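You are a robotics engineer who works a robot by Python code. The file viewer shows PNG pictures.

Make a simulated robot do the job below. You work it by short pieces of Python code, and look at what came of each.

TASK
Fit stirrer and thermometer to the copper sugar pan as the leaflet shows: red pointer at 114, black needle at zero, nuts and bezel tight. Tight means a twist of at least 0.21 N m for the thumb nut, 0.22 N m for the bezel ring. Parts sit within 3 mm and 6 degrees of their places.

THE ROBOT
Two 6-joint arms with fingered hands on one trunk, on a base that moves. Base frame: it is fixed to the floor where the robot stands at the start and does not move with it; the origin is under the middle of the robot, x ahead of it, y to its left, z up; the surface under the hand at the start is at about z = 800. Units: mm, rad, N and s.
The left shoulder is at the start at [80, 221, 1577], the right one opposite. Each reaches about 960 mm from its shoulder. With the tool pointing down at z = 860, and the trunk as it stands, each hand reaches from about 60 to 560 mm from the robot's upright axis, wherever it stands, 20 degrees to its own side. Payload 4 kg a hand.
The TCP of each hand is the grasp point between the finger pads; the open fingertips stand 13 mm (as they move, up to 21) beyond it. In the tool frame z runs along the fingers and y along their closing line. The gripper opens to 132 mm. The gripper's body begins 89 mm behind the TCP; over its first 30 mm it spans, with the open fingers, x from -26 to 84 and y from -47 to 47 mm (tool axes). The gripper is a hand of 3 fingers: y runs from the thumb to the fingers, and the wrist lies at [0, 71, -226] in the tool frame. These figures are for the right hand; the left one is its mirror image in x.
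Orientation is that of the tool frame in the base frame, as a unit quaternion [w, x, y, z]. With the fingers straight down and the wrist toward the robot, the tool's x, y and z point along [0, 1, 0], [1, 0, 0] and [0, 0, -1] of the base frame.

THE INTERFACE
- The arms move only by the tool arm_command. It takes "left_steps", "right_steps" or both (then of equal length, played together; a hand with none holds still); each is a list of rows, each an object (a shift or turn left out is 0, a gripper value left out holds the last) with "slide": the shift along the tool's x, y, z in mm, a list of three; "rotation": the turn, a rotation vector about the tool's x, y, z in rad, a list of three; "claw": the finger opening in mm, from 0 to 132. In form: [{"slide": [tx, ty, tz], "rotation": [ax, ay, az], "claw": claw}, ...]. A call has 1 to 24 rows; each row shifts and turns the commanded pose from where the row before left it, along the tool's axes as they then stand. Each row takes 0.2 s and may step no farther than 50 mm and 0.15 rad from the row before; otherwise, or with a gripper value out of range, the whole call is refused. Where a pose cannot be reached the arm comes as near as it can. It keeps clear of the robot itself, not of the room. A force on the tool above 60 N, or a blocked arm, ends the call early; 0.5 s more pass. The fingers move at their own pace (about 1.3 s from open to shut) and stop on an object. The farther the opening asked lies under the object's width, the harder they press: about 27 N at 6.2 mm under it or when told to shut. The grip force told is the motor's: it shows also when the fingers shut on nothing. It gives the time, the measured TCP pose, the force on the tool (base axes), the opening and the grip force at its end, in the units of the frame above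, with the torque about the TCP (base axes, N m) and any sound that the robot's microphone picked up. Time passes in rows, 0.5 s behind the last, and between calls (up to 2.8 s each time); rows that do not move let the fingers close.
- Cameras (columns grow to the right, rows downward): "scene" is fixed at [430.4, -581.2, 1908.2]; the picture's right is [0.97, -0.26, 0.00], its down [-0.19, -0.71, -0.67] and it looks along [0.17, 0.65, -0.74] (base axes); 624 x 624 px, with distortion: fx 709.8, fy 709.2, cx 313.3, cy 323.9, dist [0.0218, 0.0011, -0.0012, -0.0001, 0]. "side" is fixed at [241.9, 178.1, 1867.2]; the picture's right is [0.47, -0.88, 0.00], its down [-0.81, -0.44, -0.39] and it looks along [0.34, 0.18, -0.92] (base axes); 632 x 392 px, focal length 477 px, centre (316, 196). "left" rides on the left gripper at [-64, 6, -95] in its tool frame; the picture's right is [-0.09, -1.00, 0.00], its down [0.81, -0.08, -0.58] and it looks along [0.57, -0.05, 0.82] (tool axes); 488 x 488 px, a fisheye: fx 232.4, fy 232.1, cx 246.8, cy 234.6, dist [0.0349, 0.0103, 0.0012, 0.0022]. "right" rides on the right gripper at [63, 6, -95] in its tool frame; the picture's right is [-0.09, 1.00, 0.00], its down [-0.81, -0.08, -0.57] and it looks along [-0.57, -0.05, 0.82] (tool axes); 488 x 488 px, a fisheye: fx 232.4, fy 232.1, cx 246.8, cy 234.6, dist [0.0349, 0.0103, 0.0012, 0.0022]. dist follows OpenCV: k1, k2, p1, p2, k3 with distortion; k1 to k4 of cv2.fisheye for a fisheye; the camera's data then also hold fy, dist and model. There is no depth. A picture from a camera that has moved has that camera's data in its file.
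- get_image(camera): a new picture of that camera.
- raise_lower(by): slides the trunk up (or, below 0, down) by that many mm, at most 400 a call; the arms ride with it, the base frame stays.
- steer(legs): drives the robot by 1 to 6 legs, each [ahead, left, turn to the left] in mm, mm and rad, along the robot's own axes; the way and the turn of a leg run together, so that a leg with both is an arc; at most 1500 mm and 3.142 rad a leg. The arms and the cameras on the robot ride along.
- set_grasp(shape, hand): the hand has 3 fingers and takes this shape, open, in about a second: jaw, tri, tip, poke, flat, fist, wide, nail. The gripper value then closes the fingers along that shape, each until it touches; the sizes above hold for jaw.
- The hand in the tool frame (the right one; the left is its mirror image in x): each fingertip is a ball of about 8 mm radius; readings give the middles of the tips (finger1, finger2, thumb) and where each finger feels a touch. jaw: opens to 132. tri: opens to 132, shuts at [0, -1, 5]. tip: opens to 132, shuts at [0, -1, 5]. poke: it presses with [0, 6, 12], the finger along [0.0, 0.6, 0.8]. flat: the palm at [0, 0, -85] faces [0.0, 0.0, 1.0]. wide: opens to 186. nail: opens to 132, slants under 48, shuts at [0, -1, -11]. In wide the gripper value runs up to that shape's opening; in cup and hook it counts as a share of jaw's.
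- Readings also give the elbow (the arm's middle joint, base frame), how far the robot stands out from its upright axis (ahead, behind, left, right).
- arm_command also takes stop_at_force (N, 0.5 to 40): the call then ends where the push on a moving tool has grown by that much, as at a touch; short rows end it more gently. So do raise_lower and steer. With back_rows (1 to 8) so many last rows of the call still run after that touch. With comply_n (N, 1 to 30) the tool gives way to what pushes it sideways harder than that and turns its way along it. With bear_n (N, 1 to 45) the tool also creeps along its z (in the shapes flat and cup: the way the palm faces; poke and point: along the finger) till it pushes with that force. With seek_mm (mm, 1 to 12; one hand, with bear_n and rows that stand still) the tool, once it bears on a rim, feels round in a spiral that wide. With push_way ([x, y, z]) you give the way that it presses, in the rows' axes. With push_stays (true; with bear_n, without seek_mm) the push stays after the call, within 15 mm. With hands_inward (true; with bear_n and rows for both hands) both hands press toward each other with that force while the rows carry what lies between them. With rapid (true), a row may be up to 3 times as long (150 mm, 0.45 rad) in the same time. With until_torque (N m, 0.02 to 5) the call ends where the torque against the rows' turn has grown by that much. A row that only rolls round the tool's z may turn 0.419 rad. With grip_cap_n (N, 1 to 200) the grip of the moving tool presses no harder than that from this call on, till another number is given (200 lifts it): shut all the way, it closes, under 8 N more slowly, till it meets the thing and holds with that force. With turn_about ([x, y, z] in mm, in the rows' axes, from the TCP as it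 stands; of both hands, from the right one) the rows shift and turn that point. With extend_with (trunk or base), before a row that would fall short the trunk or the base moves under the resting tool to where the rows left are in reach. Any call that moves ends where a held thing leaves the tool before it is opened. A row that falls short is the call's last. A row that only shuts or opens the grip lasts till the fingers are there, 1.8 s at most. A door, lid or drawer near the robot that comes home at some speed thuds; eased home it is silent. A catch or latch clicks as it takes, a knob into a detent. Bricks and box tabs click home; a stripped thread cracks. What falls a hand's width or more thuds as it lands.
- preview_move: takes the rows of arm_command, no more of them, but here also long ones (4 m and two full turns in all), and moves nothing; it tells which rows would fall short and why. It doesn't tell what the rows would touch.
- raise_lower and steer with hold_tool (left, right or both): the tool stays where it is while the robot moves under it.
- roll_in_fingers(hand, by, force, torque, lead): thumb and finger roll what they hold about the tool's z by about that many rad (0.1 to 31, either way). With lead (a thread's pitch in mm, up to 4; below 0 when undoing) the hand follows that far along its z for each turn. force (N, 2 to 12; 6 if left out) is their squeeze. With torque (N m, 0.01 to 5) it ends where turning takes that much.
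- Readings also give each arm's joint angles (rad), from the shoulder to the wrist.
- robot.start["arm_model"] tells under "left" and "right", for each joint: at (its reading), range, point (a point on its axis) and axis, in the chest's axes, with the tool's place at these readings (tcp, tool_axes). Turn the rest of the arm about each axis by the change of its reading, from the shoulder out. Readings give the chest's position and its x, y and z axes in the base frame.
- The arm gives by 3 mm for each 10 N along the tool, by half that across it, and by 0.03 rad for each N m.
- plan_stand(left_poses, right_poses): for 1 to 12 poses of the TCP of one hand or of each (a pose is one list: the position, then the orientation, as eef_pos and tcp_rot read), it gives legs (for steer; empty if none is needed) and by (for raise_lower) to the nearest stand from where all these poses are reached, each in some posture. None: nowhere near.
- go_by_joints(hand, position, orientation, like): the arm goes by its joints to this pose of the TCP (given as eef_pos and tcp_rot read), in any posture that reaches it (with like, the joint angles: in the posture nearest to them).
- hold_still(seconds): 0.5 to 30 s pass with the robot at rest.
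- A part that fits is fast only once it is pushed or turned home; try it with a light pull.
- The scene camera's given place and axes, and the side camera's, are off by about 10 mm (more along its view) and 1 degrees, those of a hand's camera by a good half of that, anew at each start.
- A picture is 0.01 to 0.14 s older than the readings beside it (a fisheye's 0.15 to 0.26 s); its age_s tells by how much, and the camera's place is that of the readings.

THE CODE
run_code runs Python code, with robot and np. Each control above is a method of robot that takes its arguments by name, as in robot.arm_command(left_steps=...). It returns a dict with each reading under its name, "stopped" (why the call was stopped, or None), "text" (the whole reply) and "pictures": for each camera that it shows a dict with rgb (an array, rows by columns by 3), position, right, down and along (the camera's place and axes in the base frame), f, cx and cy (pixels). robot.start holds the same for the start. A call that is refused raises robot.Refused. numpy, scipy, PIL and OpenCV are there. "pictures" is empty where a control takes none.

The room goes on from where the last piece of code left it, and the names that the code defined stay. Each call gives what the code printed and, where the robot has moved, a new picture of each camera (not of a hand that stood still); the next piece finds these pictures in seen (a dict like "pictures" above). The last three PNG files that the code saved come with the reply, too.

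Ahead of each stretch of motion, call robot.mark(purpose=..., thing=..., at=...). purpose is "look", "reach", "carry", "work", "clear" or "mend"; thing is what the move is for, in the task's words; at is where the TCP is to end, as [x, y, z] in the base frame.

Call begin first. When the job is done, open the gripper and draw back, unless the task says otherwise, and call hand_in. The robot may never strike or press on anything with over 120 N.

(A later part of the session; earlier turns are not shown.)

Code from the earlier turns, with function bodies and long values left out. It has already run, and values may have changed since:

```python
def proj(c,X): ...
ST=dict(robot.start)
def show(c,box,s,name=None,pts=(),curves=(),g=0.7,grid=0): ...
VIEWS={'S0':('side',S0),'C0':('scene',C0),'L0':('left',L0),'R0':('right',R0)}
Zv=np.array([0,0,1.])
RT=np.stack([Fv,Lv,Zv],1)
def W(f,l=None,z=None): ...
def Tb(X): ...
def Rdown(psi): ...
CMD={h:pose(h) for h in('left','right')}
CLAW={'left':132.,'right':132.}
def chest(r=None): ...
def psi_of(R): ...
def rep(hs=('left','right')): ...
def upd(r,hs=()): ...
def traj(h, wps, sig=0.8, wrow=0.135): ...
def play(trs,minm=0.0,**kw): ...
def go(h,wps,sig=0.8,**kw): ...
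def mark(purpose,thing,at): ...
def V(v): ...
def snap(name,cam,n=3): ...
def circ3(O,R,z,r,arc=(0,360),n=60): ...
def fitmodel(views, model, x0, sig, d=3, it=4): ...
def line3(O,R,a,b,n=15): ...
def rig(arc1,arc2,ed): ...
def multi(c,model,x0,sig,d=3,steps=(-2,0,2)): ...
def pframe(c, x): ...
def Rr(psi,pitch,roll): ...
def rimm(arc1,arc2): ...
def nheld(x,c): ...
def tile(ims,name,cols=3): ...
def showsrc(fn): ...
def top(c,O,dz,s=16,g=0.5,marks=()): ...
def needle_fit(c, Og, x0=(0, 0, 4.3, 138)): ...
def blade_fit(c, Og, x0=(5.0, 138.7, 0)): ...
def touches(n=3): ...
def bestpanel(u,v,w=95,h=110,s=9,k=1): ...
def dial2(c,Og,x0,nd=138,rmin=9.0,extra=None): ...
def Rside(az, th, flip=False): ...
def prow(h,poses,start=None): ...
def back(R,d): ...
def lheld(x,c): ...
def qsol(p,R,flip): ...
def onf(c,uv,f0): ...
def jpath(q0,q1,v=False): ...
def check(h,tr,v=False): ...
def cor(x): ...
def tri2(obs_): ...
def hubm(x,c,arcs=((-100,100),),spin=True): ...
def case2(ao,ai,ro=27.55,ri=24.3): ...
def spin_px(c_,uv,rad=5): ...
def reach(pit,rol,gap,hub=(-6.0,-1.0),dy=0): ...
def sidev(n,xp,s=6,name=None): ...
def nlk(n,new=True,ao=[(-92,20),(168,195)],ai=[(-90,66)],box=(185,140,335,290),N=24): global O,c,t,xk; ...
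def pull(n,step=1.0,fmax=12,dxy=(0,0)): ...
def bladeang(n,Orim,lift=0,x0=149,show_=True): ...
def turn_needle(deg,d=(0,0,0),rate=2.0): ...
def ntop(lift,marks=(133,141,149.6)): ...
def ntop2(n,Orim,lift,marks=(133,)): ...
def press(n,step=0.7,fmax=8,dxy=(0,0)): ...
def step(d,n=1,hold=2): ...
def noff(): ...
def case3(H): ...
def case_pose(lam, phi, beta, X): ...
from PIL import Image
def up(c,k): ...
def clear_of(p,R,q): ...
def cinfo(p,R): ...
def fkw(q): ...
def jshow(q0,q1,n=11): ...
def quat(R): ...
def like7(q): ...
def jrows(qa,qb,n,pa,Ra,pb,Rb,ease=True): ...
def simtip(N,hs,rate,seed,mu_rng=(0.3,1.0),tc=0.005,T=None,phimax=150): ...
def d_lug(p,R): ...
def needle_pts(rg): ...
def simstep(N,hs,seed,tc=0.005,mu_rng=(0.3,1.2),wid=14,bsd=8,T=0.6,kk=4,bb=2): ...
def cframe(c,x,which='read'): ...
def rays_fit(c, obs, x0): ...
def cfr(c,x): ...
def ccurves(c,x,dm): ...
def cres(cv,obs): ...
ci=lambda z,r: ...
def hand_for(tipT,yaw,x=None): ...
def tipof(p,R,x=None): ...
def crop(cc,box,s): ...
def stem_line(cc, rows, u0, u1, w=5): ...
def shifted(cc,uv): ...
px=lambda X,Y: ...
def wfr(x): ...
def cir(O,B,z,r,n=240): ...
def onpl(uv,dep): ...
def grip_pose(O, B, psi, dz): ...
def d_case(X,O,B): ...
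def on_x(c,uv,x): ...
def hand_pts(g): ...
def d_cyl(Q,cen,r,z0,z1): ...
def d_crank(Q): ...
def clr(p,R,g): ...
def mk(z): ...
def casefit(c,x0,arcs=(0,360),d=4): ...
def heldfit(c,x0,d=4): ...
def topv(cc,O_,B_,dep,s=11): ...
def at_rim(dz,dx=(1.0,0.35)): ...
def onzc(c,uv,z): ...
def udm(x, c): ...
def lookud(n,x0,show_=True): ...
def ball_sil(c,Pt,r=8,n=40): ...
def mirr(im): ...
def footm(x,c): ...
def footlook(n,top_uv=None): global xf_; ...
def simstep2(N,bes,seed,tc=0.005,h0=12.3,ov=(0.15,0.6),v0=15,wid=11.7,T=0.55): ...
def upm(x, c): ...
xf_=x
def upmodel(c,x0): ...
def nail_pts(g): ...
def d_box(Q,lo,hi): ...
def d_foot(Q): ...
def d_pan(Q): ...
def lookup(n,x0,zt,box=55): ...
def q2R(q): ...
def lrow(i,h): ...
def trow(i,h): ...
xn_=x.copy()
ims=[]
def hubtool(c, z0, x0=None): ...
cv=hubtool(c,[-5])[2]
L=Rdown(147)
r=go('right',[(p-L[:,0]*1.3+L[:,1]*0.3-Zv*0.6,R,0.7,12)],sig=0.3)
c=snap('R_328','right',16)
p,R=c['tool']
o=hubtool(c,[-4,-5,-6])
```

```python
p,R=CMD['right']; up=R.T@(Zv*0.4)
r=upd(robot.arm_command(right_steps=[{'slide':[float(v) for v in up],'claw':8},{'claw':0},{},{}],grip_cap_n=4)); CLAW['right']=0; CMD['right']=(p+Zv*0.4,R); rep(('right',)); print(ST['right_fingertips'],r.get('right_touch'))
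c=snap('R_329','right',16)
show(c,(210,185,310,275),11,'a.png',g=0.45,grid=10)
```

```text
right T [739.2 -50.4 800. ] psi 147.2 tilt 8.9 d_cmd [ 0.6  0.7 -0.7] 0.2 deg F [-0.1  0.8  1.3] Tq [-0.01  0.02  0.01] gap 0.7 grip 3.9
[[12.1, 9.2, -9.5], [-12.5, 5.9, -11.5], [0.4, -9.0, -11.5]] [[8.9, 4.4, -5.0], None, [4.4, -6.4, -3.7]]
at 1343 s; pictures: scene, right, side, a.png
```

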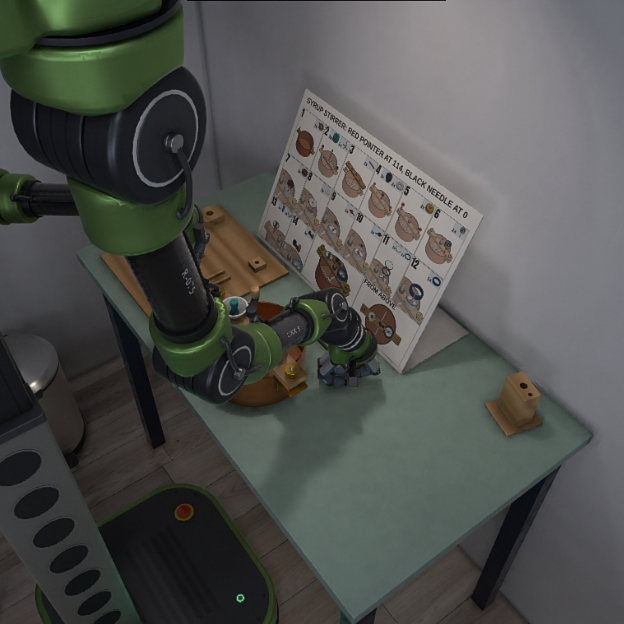

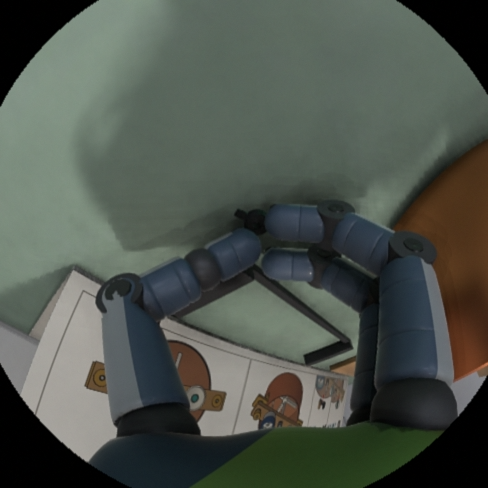

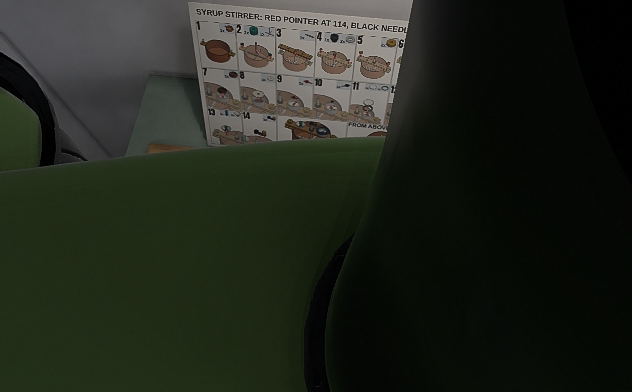

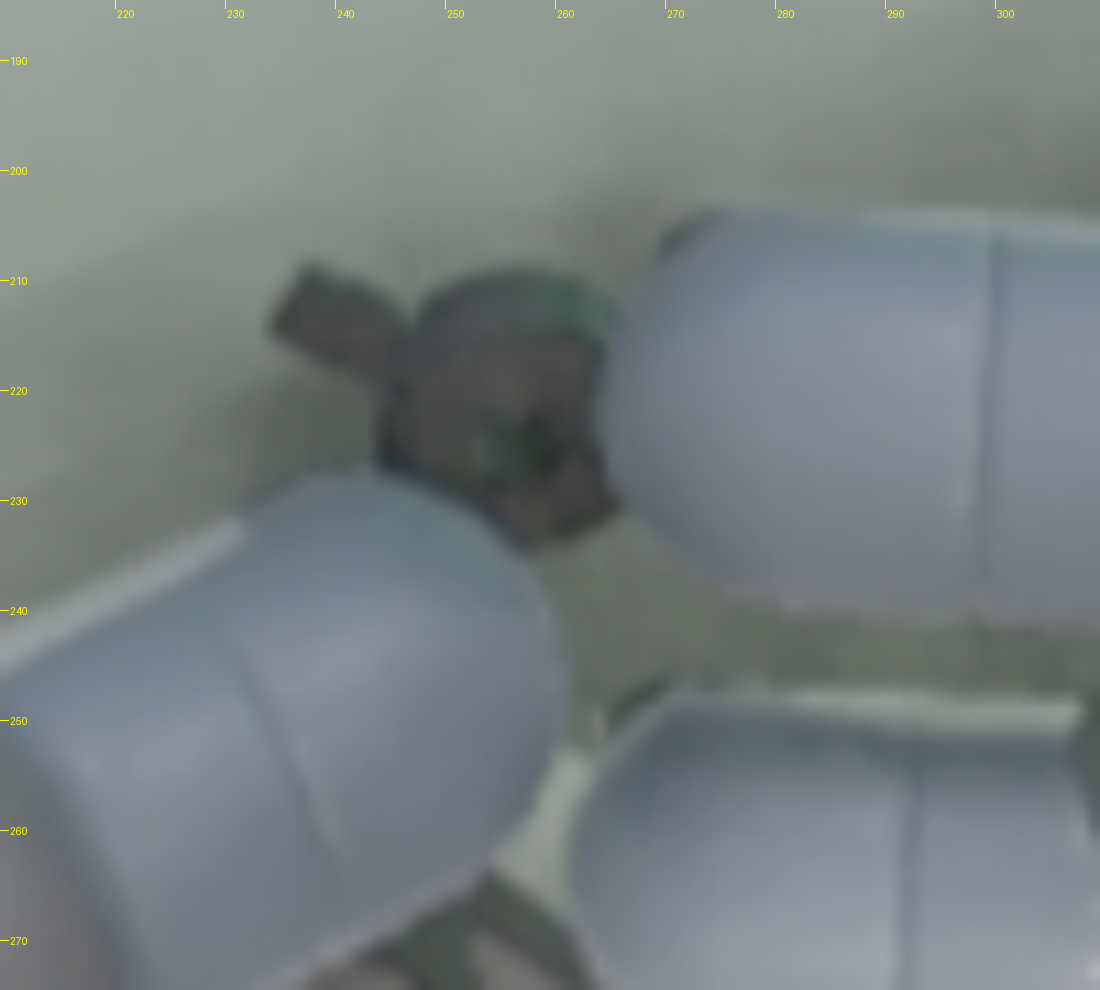

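```python
p,R=CMD['right']
r=go('right',[(p+Zv*12,R,3.5,0)],sig=0.6); print(ST['right_fingertips'],r.get('right_touch'))
c=snap('R_330','right',20)
tile([show(VIEWS['R_329'][1],(225,195,285,250),13,g=0.45,grid=10),show(c,(225,195,285,250),13,g=0.45,grid=10)],'a.png')
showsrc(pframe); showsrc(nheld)
```

```text
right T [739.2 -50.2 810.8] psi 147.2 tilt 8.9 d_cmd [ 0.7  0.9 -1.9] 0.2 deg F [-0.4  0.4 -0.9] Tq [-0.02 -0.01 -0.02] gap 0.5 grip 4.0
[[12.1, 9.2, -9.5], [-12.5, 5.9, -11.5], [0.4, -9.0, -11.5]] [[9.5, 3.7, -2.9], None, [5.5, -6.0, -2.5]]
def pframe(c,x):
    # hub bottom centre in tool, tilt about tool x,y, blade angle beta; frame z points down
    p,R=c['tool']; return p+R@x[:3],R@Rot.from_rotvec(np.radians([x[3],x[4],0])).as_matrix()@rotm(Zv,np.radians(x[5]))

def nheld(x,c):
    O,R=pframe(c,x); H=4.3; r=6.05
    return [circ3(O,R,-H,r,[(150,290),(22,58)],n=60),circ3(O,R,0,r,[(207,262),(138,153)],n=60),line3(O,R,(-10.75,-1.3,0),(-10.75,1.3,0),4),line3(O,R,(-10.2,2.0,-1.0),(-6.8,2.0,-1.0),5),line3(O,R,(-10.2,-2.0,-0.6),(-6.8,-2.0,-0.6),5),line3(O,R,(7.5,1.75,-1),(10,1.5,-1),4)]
at 1344 s; pictures: scene, right, side
```

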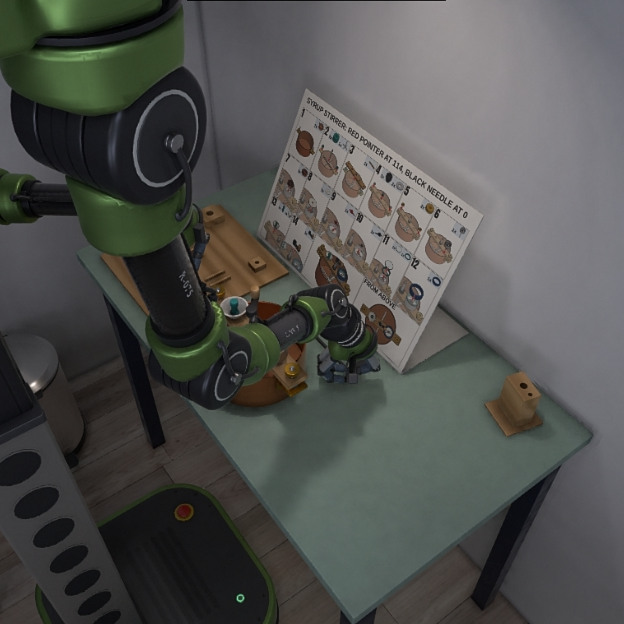

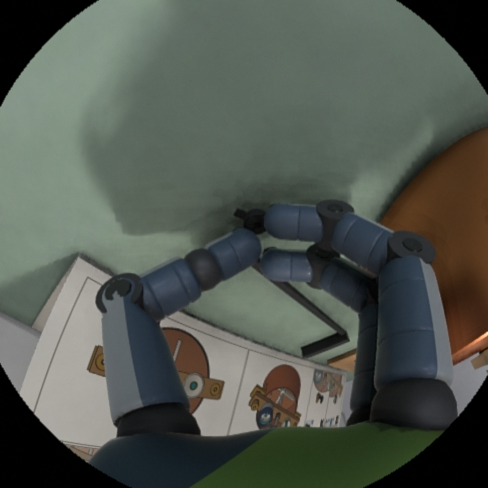

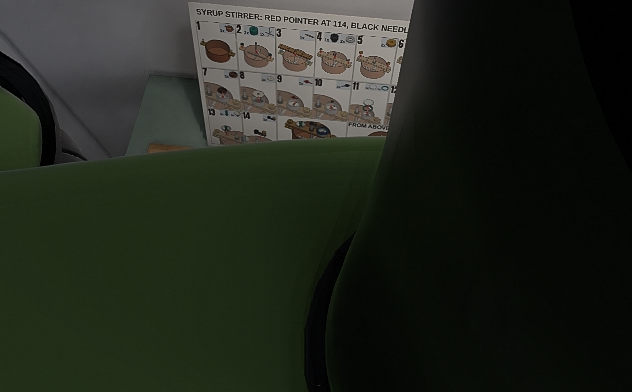

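```python
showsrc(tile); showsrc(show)
a=show(VIEWS['R_329'][1],(225,195,285,250),13,g=0.45,grid=10); b=show(c,(225,195,285,250),13,g=0.45,grid=10)
im=Image.new('RGB',(a.width*2,a.height)); im.paste(a,(0,0)); im.paste(b,(a.width,0)); im.save('a.png')
```

```text
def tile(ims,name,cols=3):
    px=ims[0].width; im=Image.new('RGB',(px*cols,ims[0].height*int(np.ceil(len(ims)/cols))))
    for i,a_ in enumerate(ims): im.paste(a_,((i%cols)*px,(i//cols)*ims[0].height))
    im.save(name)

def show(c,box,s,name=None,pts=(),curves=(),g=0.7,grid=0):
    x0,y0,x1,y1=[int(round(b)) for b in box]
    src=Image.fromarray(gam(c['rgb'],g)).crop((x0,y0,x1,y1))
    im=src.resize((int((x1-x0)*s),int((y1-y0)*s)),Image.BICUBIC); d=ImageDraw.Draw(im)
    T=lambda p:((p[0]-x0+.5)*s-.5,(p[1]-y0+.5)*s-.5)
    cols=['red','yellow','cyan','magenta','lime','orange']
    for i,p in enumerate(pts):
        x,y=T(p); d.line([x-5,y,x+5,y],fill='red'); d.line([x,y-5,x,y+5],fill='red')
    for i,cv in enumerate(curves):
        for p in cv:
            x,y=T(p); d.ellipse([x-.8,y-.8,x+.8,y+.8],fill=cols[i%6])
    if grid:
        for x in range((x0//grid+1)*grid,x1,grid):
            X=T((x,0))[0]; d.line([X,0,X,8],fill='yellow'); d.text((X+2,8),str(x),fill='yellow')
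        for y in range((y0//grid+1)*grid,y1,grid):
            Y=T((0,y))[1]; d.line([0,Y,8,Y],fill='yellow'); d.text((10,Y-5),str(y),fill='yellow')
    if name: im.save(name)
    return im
at 1344 s; pictures: a.png
```

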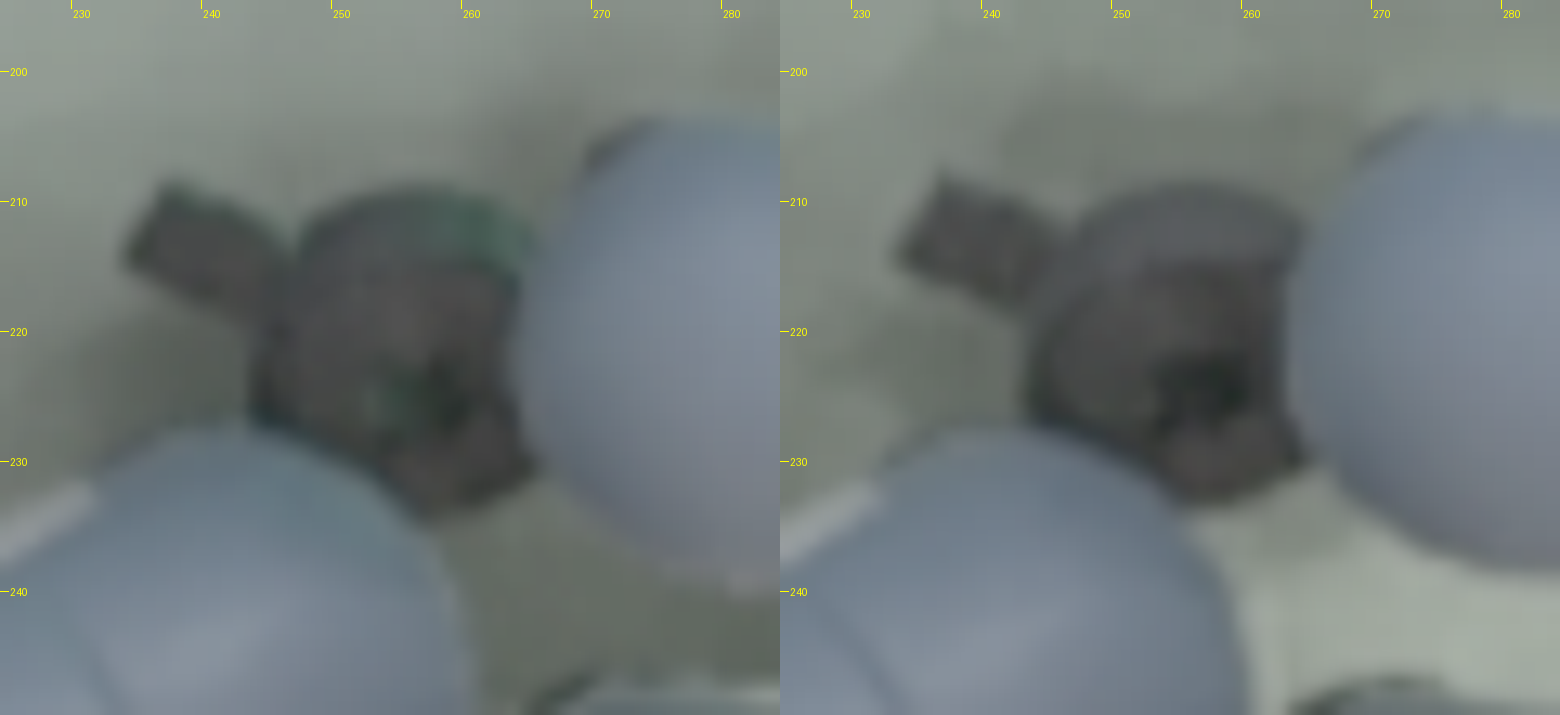

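```python
def rheld(x,c):
    O,R=pframe(c,x); H=4.3; r=6.05; b=x[5]
    return [circ3(O,R,-H,r,[(140-b,178-b)],n=60),circ3(O,R,0,r,[(-32-b,42-b)],n=60),line3(O,R,(-10.75,-1.3,-.3),(-10.75,1.3,-.3),4),line3(O,R,(-10.2,2.0,-1.2),(-7.3,2.0,-1.2),5),line3(O,R,(-10.2,-2.0,0),(-7,-2.0,0),5),circ3(O,R,-H,1.75,n=14),circ3(O,R,-H,r,[(-95-b,-72-b)],n=60)]
ims=[]
for n in['R_328','R_329','R_330']:
    cc=VIEWS[n][1]; x0=[6.6,-1.5,-0.9,5,7,128]
    xh,sd,cv=fitmodel([cc],rheld,x0,[1,1,.1,1.5,2,8],d=2,it=8); print(n,xh.round(2),sd.round(2))
    ims.append(show(cc,(228,198,278,243),13,g=0.45,curves=cv[0]))
tile(ims,'a.png')
p,R=CMD['right']; O_,Rn_=pframe(cc,xh); print('heading %.1f'%np.degrees(np.arctan2(*Tb(Rn_[:,0])[[1,0]])),'up',Tb(-Rn_[:,2]).round(3))
```

```text
R_328 [  5.92  -2.22  -0.9    5.17   7.5  132.51] [0.14 0.16 0.1  1.45 1.67 2.02]
R_329 [  5.95  -2.11  -0.89   5.07   7.87 127.51] [0.15 0.16 0.1  1.45 1.79 2.32]
R_330 [  5.95  -2.22  -0.9    4.85   7.2  128.71] [0.15 0.16 0.1  1.45 1.78 2.76]
heading 108.0 up [ 0.01 -0.    1.  ]
at 1344 s; pictures: a.png
```

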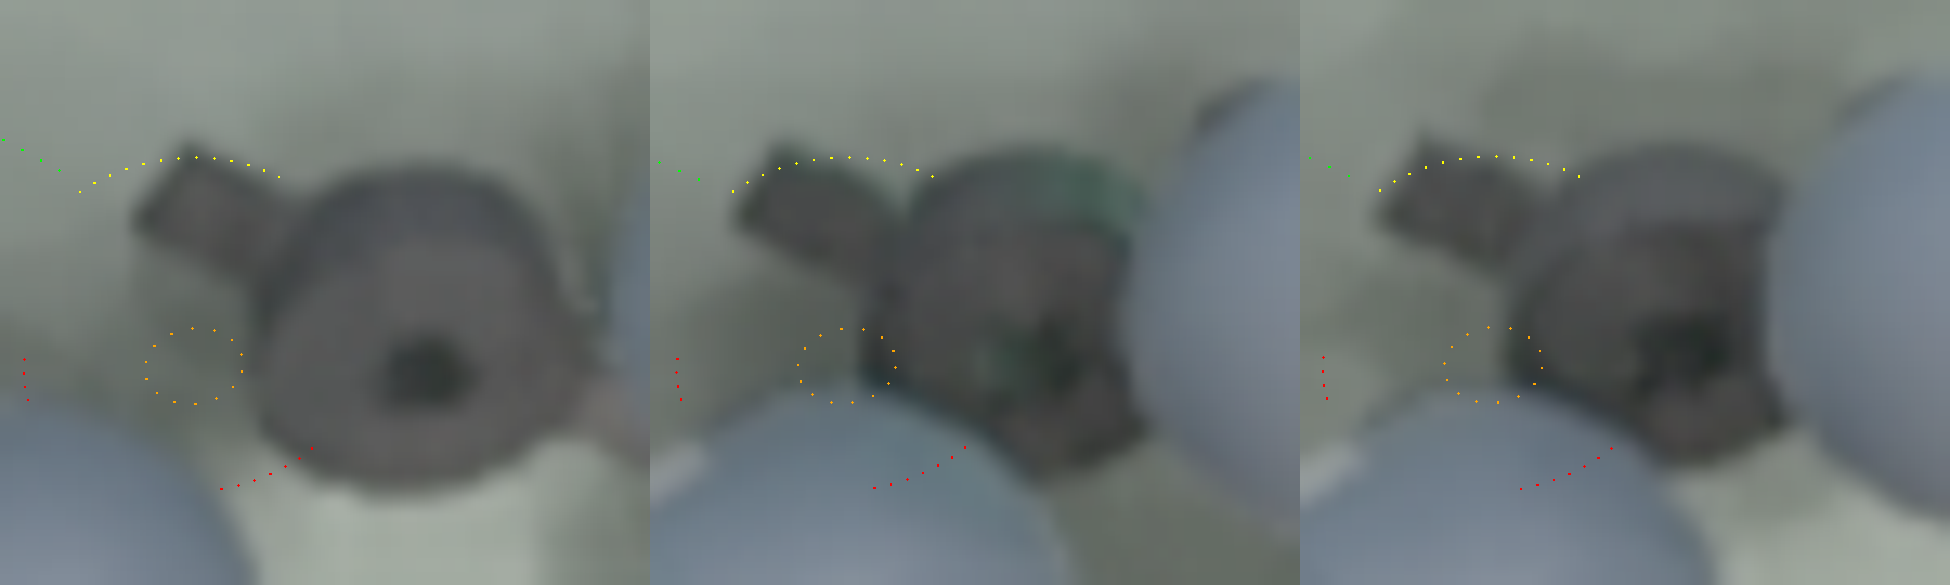

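```python
ims=[]
for n in['R_328','R_329','R_330']:
    cc=V(n); x0=[6.4,-1.5 if n!='R_328' else -.5,-0.9,5,7,128]
    xh,sd,cv=fitmodel([cc],rheld,x0,[1,1,.1,1.5,2,8],d=2,it=8); print(n,xh.round(2),sd.round(2))
    ims.append(show(cc,(228,198,278,243),13,g=0.45,curves=cv[0]))
tile(ims,'a.png')
p,R=CMD['right']; O_,Rn_=pframe(cc,xh); print('heading %.1f'%np.degrees(np.arctan2(*Tb(Rn_[:,0])[[1,0]])),'up',Tb(-Rn_[:,2]).round(3))
```

```text
R_328 [  6.11  -0.5   -0.92   4.1    6.34 128.96] [0.12 0.13 0.1  1.37 1.35 1.25]
R_329 [  6.86  -1.82  -0.91   4.35   6.36 124.77] [0.11 0.13 0.1  1.37 1.37 1.37]
R_330 [  7.26  -1.95  -0.9    4.55   7.9  124.48] [0.11 0.13 0.1  1.36 1.27 1.32]
heading 112.3 up [0.02 0.   1.  ]
at 1344 s; pictures: a.png
```

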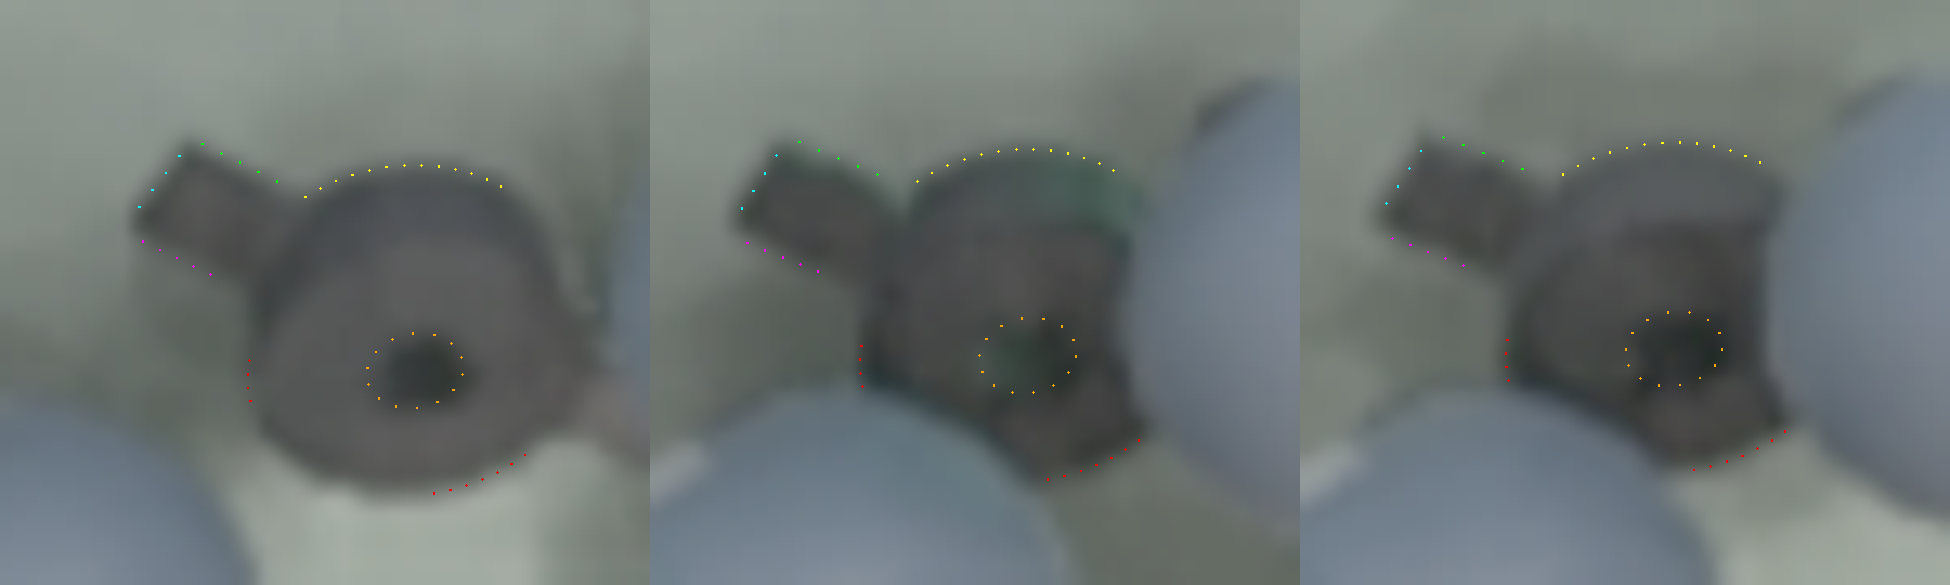

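```python
XH=np.array([7.05,-1.97,-0.6,4.5,7.5,124.5])
Rh=Rr(168.7,-4.5,-7.5); RIM=np.array([618,15.3,932.5])
ph_=W(RIM+[0,0,8])-Rh@XH[:3]; p,R=CMD['right']
wps=[(W(742,-56,870),Rr(150,-5,-7),16,0),(W(728,-46,945),Rr(157,-5,-7),18,0),(W(665,-2,962),Rr(165,-4.5,-7.5),18,0),(ph_+Zv*12,Rh,13,0),(ph_,Rh,5,0)]
tr=traj('right',wps,1.1); pc,Rc=chest()
for e in tr:
    Q=(e[0]+nail_pts(e[2])@e[1].T)@RT
    print(Tb(e[0]).round(1),'%.0f'%psi_of(e[1]),'pan %.0f crank %.0f bridge %.0f case %.0f'%(d_pan(Q).min(),d_crank(Q).min(),d_box(Q,[594,-66,880],[640,220,925]).min(),d_box(Q,[589,-14,900],[647,44,933]).min()))
print(check('right',tr)); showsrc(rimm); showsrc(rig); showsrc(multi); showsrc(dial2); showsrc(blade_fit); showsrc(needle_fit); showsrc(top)
```

```text
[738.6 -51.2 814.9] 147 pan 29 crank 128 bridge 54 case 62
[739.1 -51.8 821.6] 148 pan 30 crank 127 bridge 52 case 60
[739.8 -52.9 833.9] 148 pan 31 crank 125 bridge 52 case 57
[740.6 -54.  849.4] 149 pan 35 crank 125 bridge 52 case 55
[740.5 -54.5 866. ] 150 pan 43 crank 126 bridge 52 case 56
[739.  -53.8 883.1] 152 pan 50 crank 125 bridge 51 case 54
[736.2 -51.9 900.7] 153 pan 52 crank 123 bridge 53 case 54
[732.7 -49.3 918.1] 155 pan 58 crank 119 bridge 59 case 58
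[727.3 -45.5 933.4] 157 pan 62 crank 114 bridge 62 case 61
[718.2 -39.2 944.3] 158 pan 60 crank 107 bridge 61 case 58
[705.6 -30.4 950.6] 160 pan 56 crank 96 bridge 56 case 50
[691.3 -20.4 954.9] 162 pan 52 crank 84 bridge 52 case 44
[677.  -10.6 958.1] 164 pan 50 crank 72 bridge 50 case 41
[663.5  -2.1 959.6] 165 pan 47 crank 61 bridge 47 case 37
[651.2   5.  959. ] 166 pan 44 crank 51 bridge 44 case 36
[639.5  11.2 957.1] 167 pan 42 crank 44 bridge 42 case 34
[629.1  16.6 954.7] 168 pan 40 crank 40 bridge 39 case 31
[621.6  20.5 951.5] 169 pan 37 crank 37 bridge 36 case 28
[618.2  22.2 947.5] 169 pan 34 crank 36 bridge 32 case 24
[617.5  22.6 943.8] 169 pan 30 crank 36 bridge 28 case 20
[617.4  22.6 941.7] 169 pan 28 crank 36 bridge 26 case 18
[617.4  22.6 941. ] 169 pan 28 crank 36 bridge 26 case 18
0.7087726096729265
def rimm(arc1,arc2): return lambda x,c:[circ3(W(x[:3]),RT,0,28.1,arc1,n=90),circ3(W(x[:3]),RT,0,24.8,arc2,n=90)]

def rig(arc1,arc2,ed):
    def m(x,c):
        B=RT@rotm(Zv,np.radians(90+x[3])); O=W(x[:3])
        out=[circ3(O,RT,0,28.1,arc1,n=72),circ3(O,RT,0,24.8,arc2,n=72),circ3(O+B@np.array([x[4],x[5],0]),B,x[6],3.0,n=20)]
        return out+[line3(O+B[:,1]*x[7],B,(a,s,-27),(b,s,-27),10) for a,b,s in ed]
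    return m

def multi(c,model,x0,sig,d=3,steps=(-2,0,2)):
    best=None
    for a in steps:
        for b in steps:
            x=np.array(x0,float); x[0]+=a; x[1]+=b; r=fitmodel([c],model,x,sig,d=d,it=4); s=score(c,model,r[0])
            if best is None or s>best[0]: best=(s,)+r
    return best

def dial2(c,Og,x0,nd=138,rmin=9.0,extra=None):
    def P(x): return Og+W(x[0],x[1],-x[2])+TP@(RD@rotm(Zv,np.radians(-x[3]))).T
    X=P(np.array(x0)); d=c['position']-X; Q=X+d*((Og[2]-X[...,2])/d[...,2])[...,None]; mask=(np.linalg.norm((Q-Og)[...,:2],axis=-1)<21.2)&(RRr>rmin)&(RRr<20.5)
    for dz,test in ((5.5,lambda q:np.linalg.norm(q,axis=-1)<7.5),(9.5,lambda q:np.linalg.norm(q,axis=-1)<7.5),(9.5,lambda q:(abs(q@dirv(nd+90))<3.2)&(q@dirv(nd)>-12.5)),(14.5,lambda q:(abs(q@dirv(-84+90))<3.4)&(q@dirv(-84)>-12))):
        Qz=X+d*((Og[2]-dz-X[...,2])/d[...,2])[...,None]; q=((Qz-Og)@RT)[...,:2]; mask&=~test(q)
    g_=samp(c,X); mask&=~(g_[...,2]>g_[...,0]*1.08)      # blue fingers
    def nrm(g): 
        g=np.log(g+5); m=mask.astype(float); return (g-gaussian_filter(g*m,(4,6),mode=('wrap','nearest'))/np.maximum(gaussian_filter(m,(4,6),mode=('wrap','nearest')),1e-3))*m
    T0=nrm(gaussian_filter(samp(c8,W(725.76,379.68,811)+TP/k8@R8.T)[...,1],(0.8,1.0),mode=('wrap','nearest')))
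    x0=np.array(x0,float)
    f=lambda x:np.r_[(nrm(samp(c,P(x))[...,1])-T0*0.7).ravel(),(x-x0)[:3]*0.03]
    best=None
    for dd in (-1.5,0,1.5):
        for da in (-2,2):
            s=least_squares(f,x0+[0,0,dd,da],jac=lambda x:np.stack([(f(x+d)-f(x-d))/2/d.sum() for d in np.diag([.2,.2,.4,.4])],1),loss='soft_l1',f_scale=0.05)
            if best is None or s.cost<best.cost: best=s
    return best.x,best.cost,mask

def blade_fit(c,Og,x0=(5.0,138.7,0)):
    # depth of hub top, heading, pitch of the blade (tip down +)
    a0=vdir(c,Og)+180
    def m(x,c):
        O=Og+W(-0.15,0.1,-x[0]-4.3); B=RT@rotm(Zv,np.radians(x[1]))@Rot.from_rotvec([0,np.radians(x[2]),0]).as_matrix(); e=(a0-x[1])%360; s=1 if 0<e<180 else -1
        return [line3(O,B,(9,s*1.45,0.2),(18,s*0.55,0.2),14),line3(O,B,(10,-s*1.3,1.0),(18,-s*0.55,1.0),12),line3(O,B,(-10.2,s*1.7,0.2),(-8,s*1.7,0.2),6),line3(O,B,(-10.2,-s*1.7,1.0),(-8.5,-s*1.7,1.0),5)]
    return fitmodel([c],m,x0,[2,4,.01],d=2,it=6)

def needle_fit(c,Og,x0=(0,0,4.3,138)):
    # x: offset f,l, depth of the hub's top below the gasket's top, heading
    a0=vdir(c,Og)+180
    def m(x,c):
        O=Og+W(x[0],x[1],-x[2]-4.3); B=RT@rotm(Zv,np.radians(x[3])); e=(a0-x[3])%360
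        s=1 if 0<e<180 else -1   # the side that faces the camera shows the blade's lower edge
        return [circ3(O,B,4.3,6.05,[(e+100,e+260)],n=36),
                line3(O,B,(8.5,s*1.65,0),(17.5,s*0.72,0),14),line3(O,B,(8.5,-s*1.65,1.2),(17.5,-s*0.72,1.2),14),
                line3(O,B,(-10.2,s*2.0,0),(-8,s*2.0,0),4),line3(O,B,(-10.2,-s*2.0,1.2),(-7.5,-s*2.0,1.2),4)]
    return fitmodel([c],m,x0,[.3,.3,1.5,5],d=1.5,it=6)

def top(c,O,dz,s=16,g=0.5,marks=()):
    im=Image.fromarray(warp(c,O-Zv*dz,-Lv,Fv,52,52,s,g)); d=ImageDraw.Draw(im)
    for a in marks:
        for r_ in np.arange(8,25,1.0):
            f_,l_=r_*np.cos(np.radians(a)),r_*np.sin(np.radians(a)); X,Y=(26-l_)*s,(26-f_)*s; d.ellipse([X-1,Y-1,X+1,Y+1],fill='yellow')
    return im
at 1344 s; pictures: none, as the robot has not moved
```

```python
mark('mend','black needle',ph_)
r=play({'right':tr}); print(ST['right_fingertips'],r.get('right_touch'))
c=snap('R_331','right',24); cl=snap('L319','left',12)
xh,sd,cv=fitmodel([c],rheld,XH,[1,1,.05,1.5,2,8],d=2,it=8); print(xh.round(2),sd.round(2))
uv=np.ravel(proj(c,W(RIM)))
rc=[proj(c,circ3(W(RIM),RT,0,28.4,n=72)[0]),proj(c,circ3(W(RIM),RT,0,24.87,n=72)[0]),proj(c,circ3(W(RIM),RT,-4.6,1.5,n=12)[0])]
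show(c,(uv[0]-75,uv[1]-65,uv[0]+75,uv[1]+70),9,'a.png',g=0.5,curves=cv[0]+rc,grid=10)
ul=np.ravel(proj(cl,W(RIM))); show(cl,(ul[0]-45,ul[1]-45,ul[0]+45,ul[1]+40),11,'b.png',g=0.5)
```

```text
extra {'heard': 'thud'}
right T [617.1  23.1 940.2] psi 169.0 tilt 8.6 d_cmd [-0.4  0.5 -0.8] 0.2 deg F [ 0.1  0.1 -0.7] Tq [0.   0.03 0.01] gap 0.2 grip 3.6
[[11.8, 4.1, -12.1], [-11.5, 5.1, -12.6], [-0.7, -5.9, -12.4]] None
[  7.69  -2.01  -0.6    4.06   7.19 127.88] [0.16 0.17 0.05 1.46 1.84 1.49]
at 1349 s; pictures: scene, right, side, a.png, b.png
```

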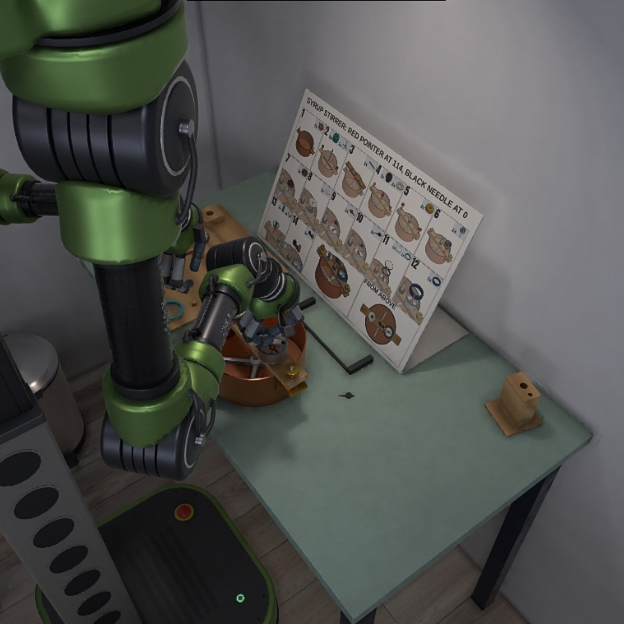

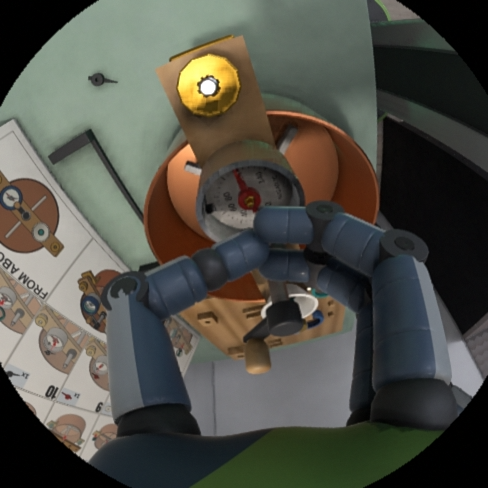

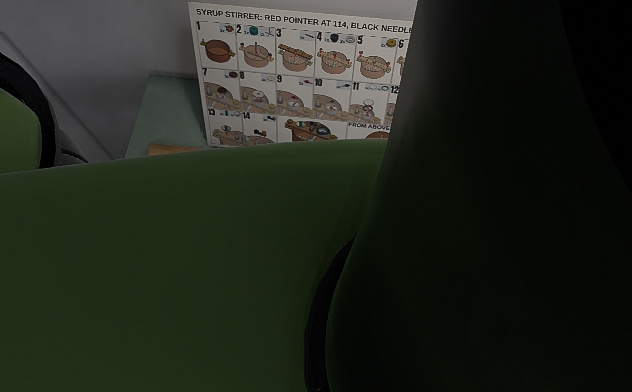

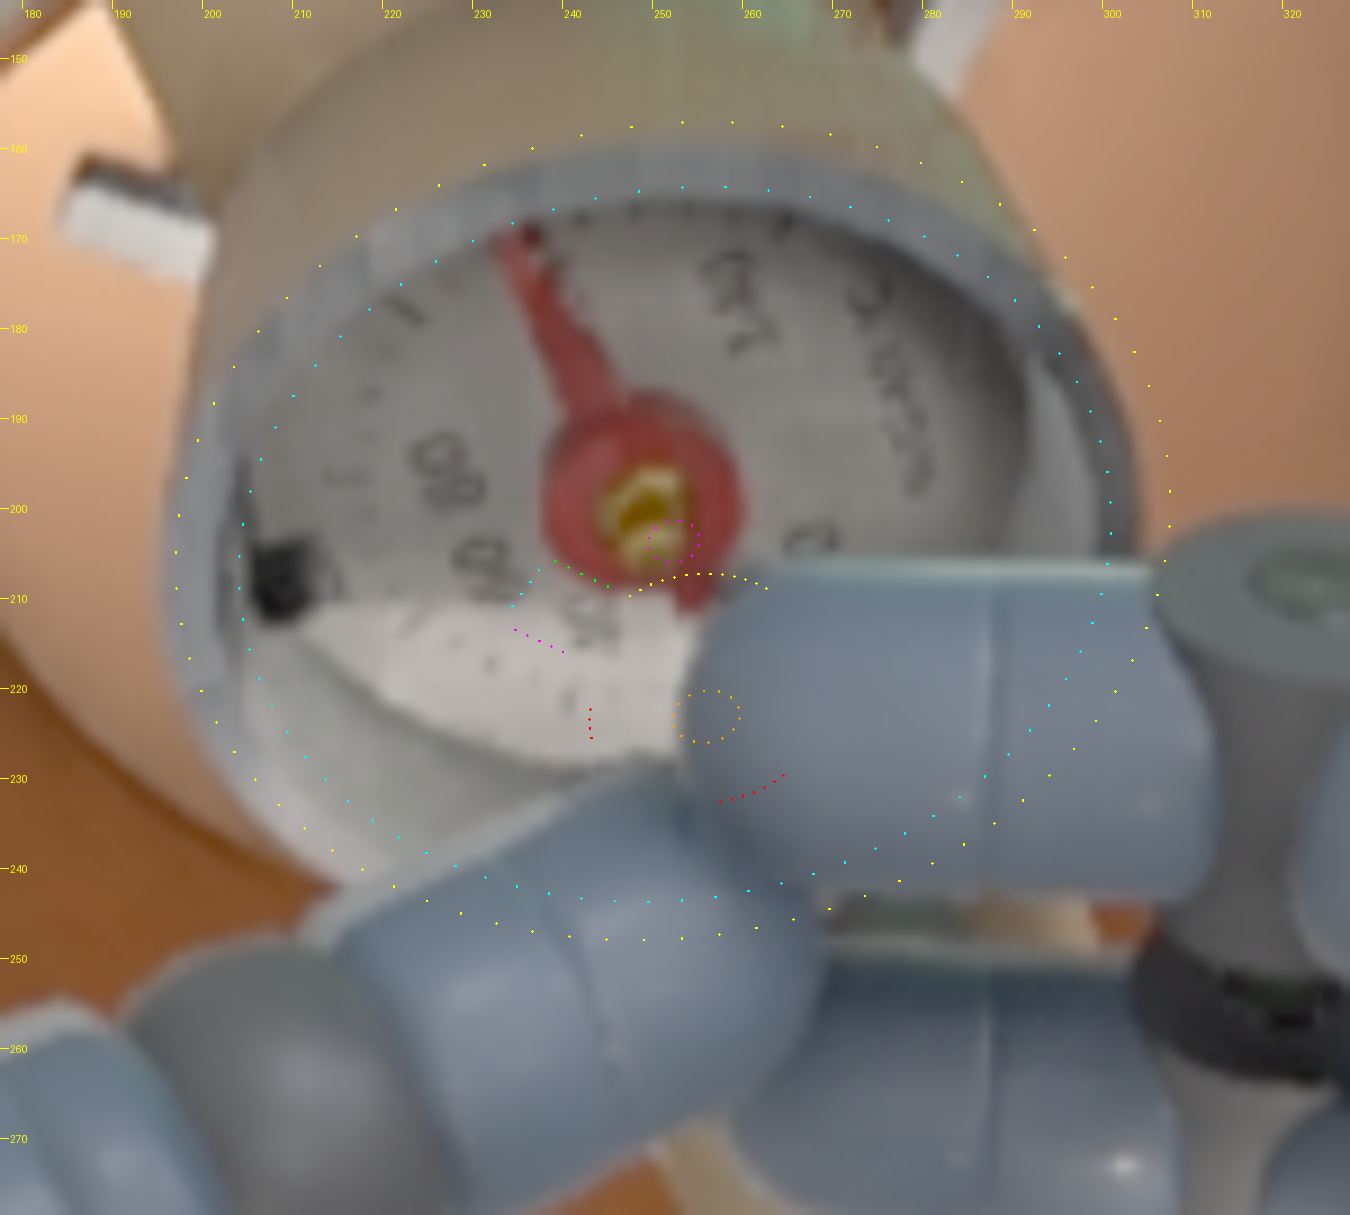

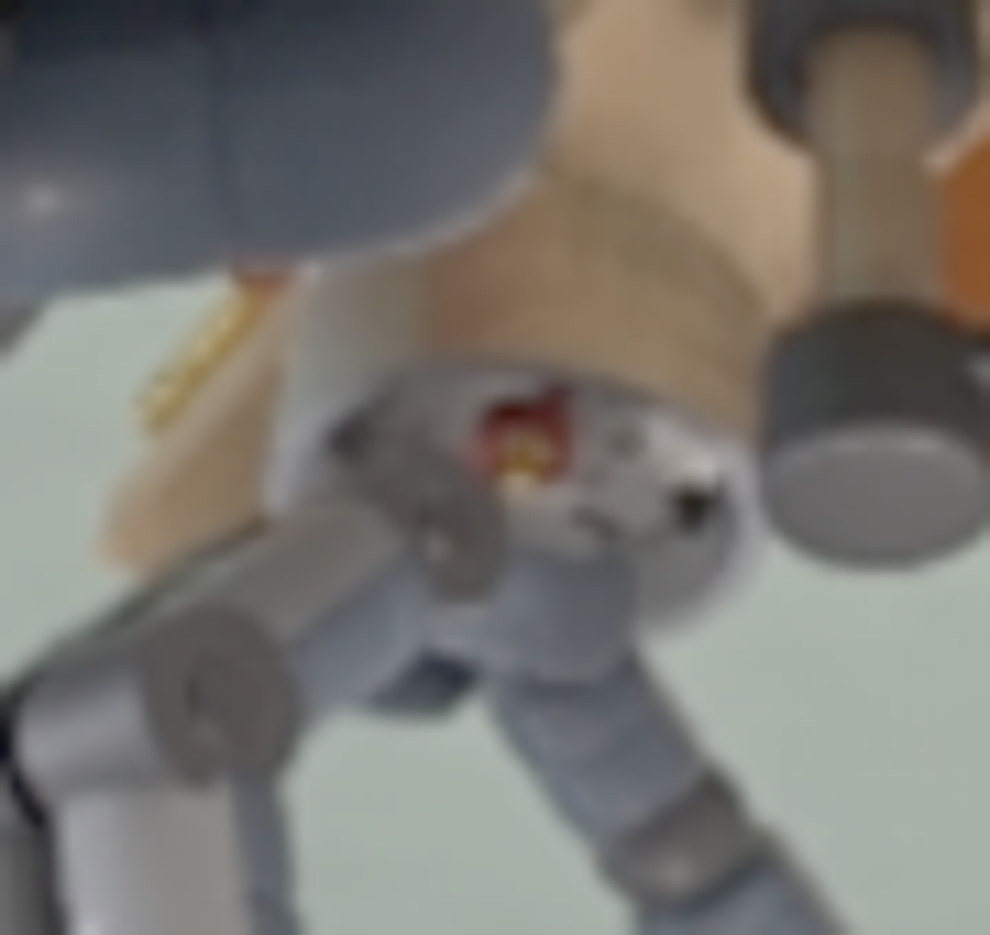

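```python
c=snap('R_332','right',32)
Pn=Tb(onzc(c,(96,79),803)); print(Pn)
a=show(c,(78,62,124,98),16,g=0.6,grid=10); b=show(c,(232,183,268,216),17.5,g=0.7,grid=10)
im=Image.new('RGB',(a.width+b.width,a.height)); im.paste(a,(0,0)); im.paste(b,(a.width,0)); im.save('a.png')
cs=snap('S_n','scene',12); show(cs,(330,382,364,408),24,'b.png',g=0.6)
for k,(cam,v) in VIEWS.items():
    if k.startswith('R_31') or k in('R_320','R_321'): print(k,Tb(v['tool'][0]).round(1),'%.0f'%psi_of(v['tool'][1]),v['tips'].round(1).tolist())
```

```text
[725.04 -86.52 803.  ]
R_310 [ 601.7 -210.3  797.9] 109 [[11.4, 13.2, -10.7], [-11.9, 14.2, -10.1], [0.0, -15.4, -12.8]]
R_311 [ 600.2 -211.6  798.1] 109 [[11.4, 13.2, -10.7], [-11.9, 14.2, -10.1], [0.0, -15.4, -12.8]]
R_312 [ 601.1 -211.3  798.2] 109 [[11.4, 13.2, -10.7], [-11.9, 14.2, -10.1], [0.0, -15.4, -12.8]]
R_313 [ 601.7 -211.1  798.6] 109 [[11.1, 9.8, -10.6], [-12.2, 4.4, -11.3], [-0.6, -9.1, -12.5]]
R_314 [761.  -35.5 820.2] 172 [[11.1, 9.8, -10.6], [-12.0, 3.9, -12.3], [-0.6, -9.1, -12.5]]
R_315 [759.6 -33.7 813.3] 172 [[11.1, 9.8, -10.6], [-12.0, 3.9, -12.3], [-0.6, -9.1, -12.5]]
R_316 [759.6 -33.7 813.3] 172 [[12.3, 17.3, -9.8], [-11.6, 17.9, -10.7], [0.8, -18.4, -11.0]]
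R_317 [740.9 -35.  814.5] 172 [[12.3, 17.3, -9.8], [-11.6, 17.9, -10.7], [0.8, -18.4, -11.0]]
R_318 [740.9 -35.  814.5] 172 [[12.3, 17.3, -9.8], [-11.6, 17.9, -10.7], [0.8, -18.4, -11.0]]
R_319 [740.9 -35.  814.5] 172 [[12.3, 17.3, -9.8], [-11.6, 17.9, -10.7], [0.8, -18.4, -11.0]]
R_320 [737.1 -52.  805.8] 122 [[12.3, 17.3, -9.8], [-11.6, 17.9, -10.7], [0.8, -18.4, -11.0]]
R_321 [744.2 -84.4 800.8] 122 [[12.3, 17.3, -9.8], [-11.6, 17.9, -10.7], [0.8, -18.4, -11.0]]
at 1349 s; pictures: a.png, b.png
```

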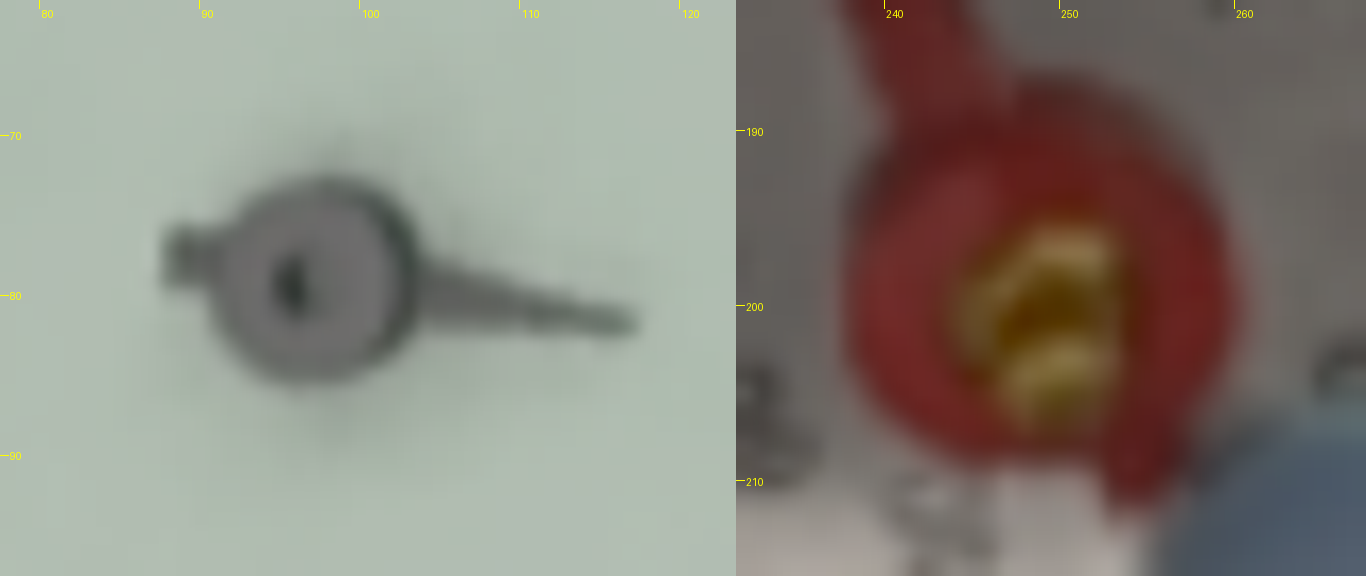

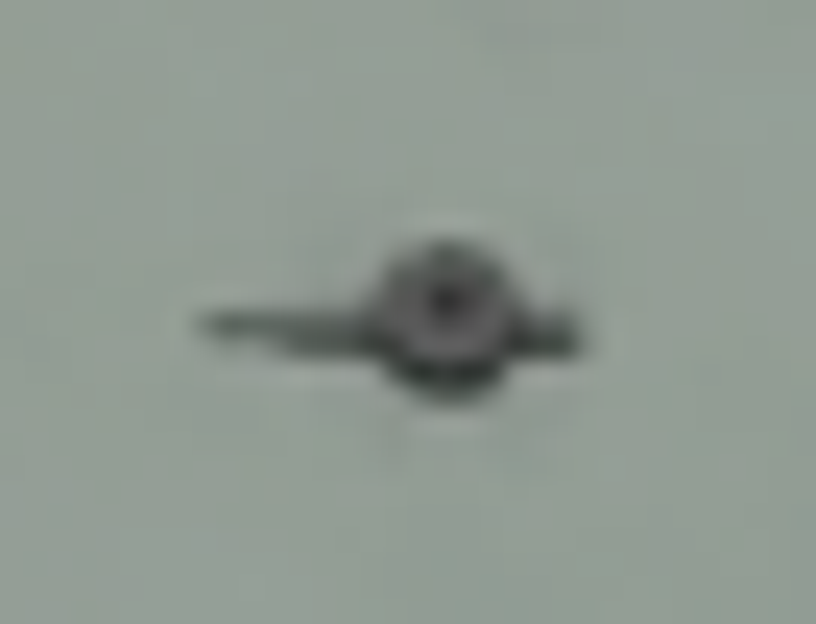

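```python
x1=[725,-86.5,800,140]
best=None
for da in(-15,-5,5,15):
    x1[3]=140+da; xx,sd,cv=fitmodel([c],upmodel(c,x1),x1,[3,3,0.05,6],d=2.5,it=8); print(xx.round(1),sd.round(2))
ims=[]
for n in['R_312','R_313','R_314','R_315','R_329','R_330']:
    cc=V(n); p,R=cc['tool']
    g=[proj(cc,np.array([p+R@np.array([x_,y_,-4.8]) for x_ in np.arange(0,14,1.)])) for y_ in(-1,)]+[proj(cc,np.array([p+R@np.array([6,y_,-4.8]) for y_ in np.arange(-8,7,1.)]))]
    ims.append(show(cc,(232,200,280,245),13,g=0.45,curves=g))
tile(ims,'a.png')
ims=[]
for n in['L104','L105','L106','L107','L108','L109']:
    if n not in VIEWS: continue
    cc=V(n); p,R=cc['tool']; print(n,Tb(p).round(1),cc['tips'].tolist())
    g=[proj(cc,np.array([p+R@np.array([-x_,y_,-4.8]) for x_ in np.arange(0,14,1.)])) for y_ in(-1,)]+[proj(cc,np.array([p+R@np.array([-6,y_,-4.8]) for y_ in np.arange(-8,7,1.)]))]
    uv=g[1][7]; ims.append(show(cc,(uv[0]-24,uv[1]-25,uv[0]+24,uv[1]+20),13,g=0.45,curves=g))
tile(ims,'b.png')
```

```text
[724.3 -85.9 800.  128.7] [0.12 0.13 0.05 1.31]
[724.4 -85.9 800.  143.4] [0.12 0.1  0.05 0.53]
[724.3 -85.9 800.  143.6] [0.12 0.11 0.05 0.53]
[724.3 -85.9 800.  143.7] [0.12 0.11 0.05 0.53]
L104 [718.6 456.  810.3] [[-12.0, 11.4, -11.7], [11.4, 11.2, -11.6], [-0.5, -12.3, -11.6]]
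L105 [721.8 457.7 810.3] [[-12.0, 11.4, -11.7], [11.4, 11.2, -11.6], [-0.5, -12.3, -11.6]]
L106 [721.8 457.7 810.3] [[-12.8, 10.0, -10.0], [12.1, 6.3, -11.4], [0.0, -9.6, -13.0]]
L107 [721.8 457.7 816.3] [[-12.8, 10.0, -10.0], [12.1, 6.3, -11.4], [0.0, -9.6, -13.0]]
L108 [614.7  20.5 943.5] [[-12.8, 10.0, -10.0], [12.1, 6.3, -11.4], [0.0, -9.6, -13.0]]
L109 [614.2  21.1 931.6] [[-12.8, 10.0, -10.0], [12.1, 6.3, -11.4], [0.0, -9.6, -13.0]]
at 1349 s; pictures: a.png, b.png
```

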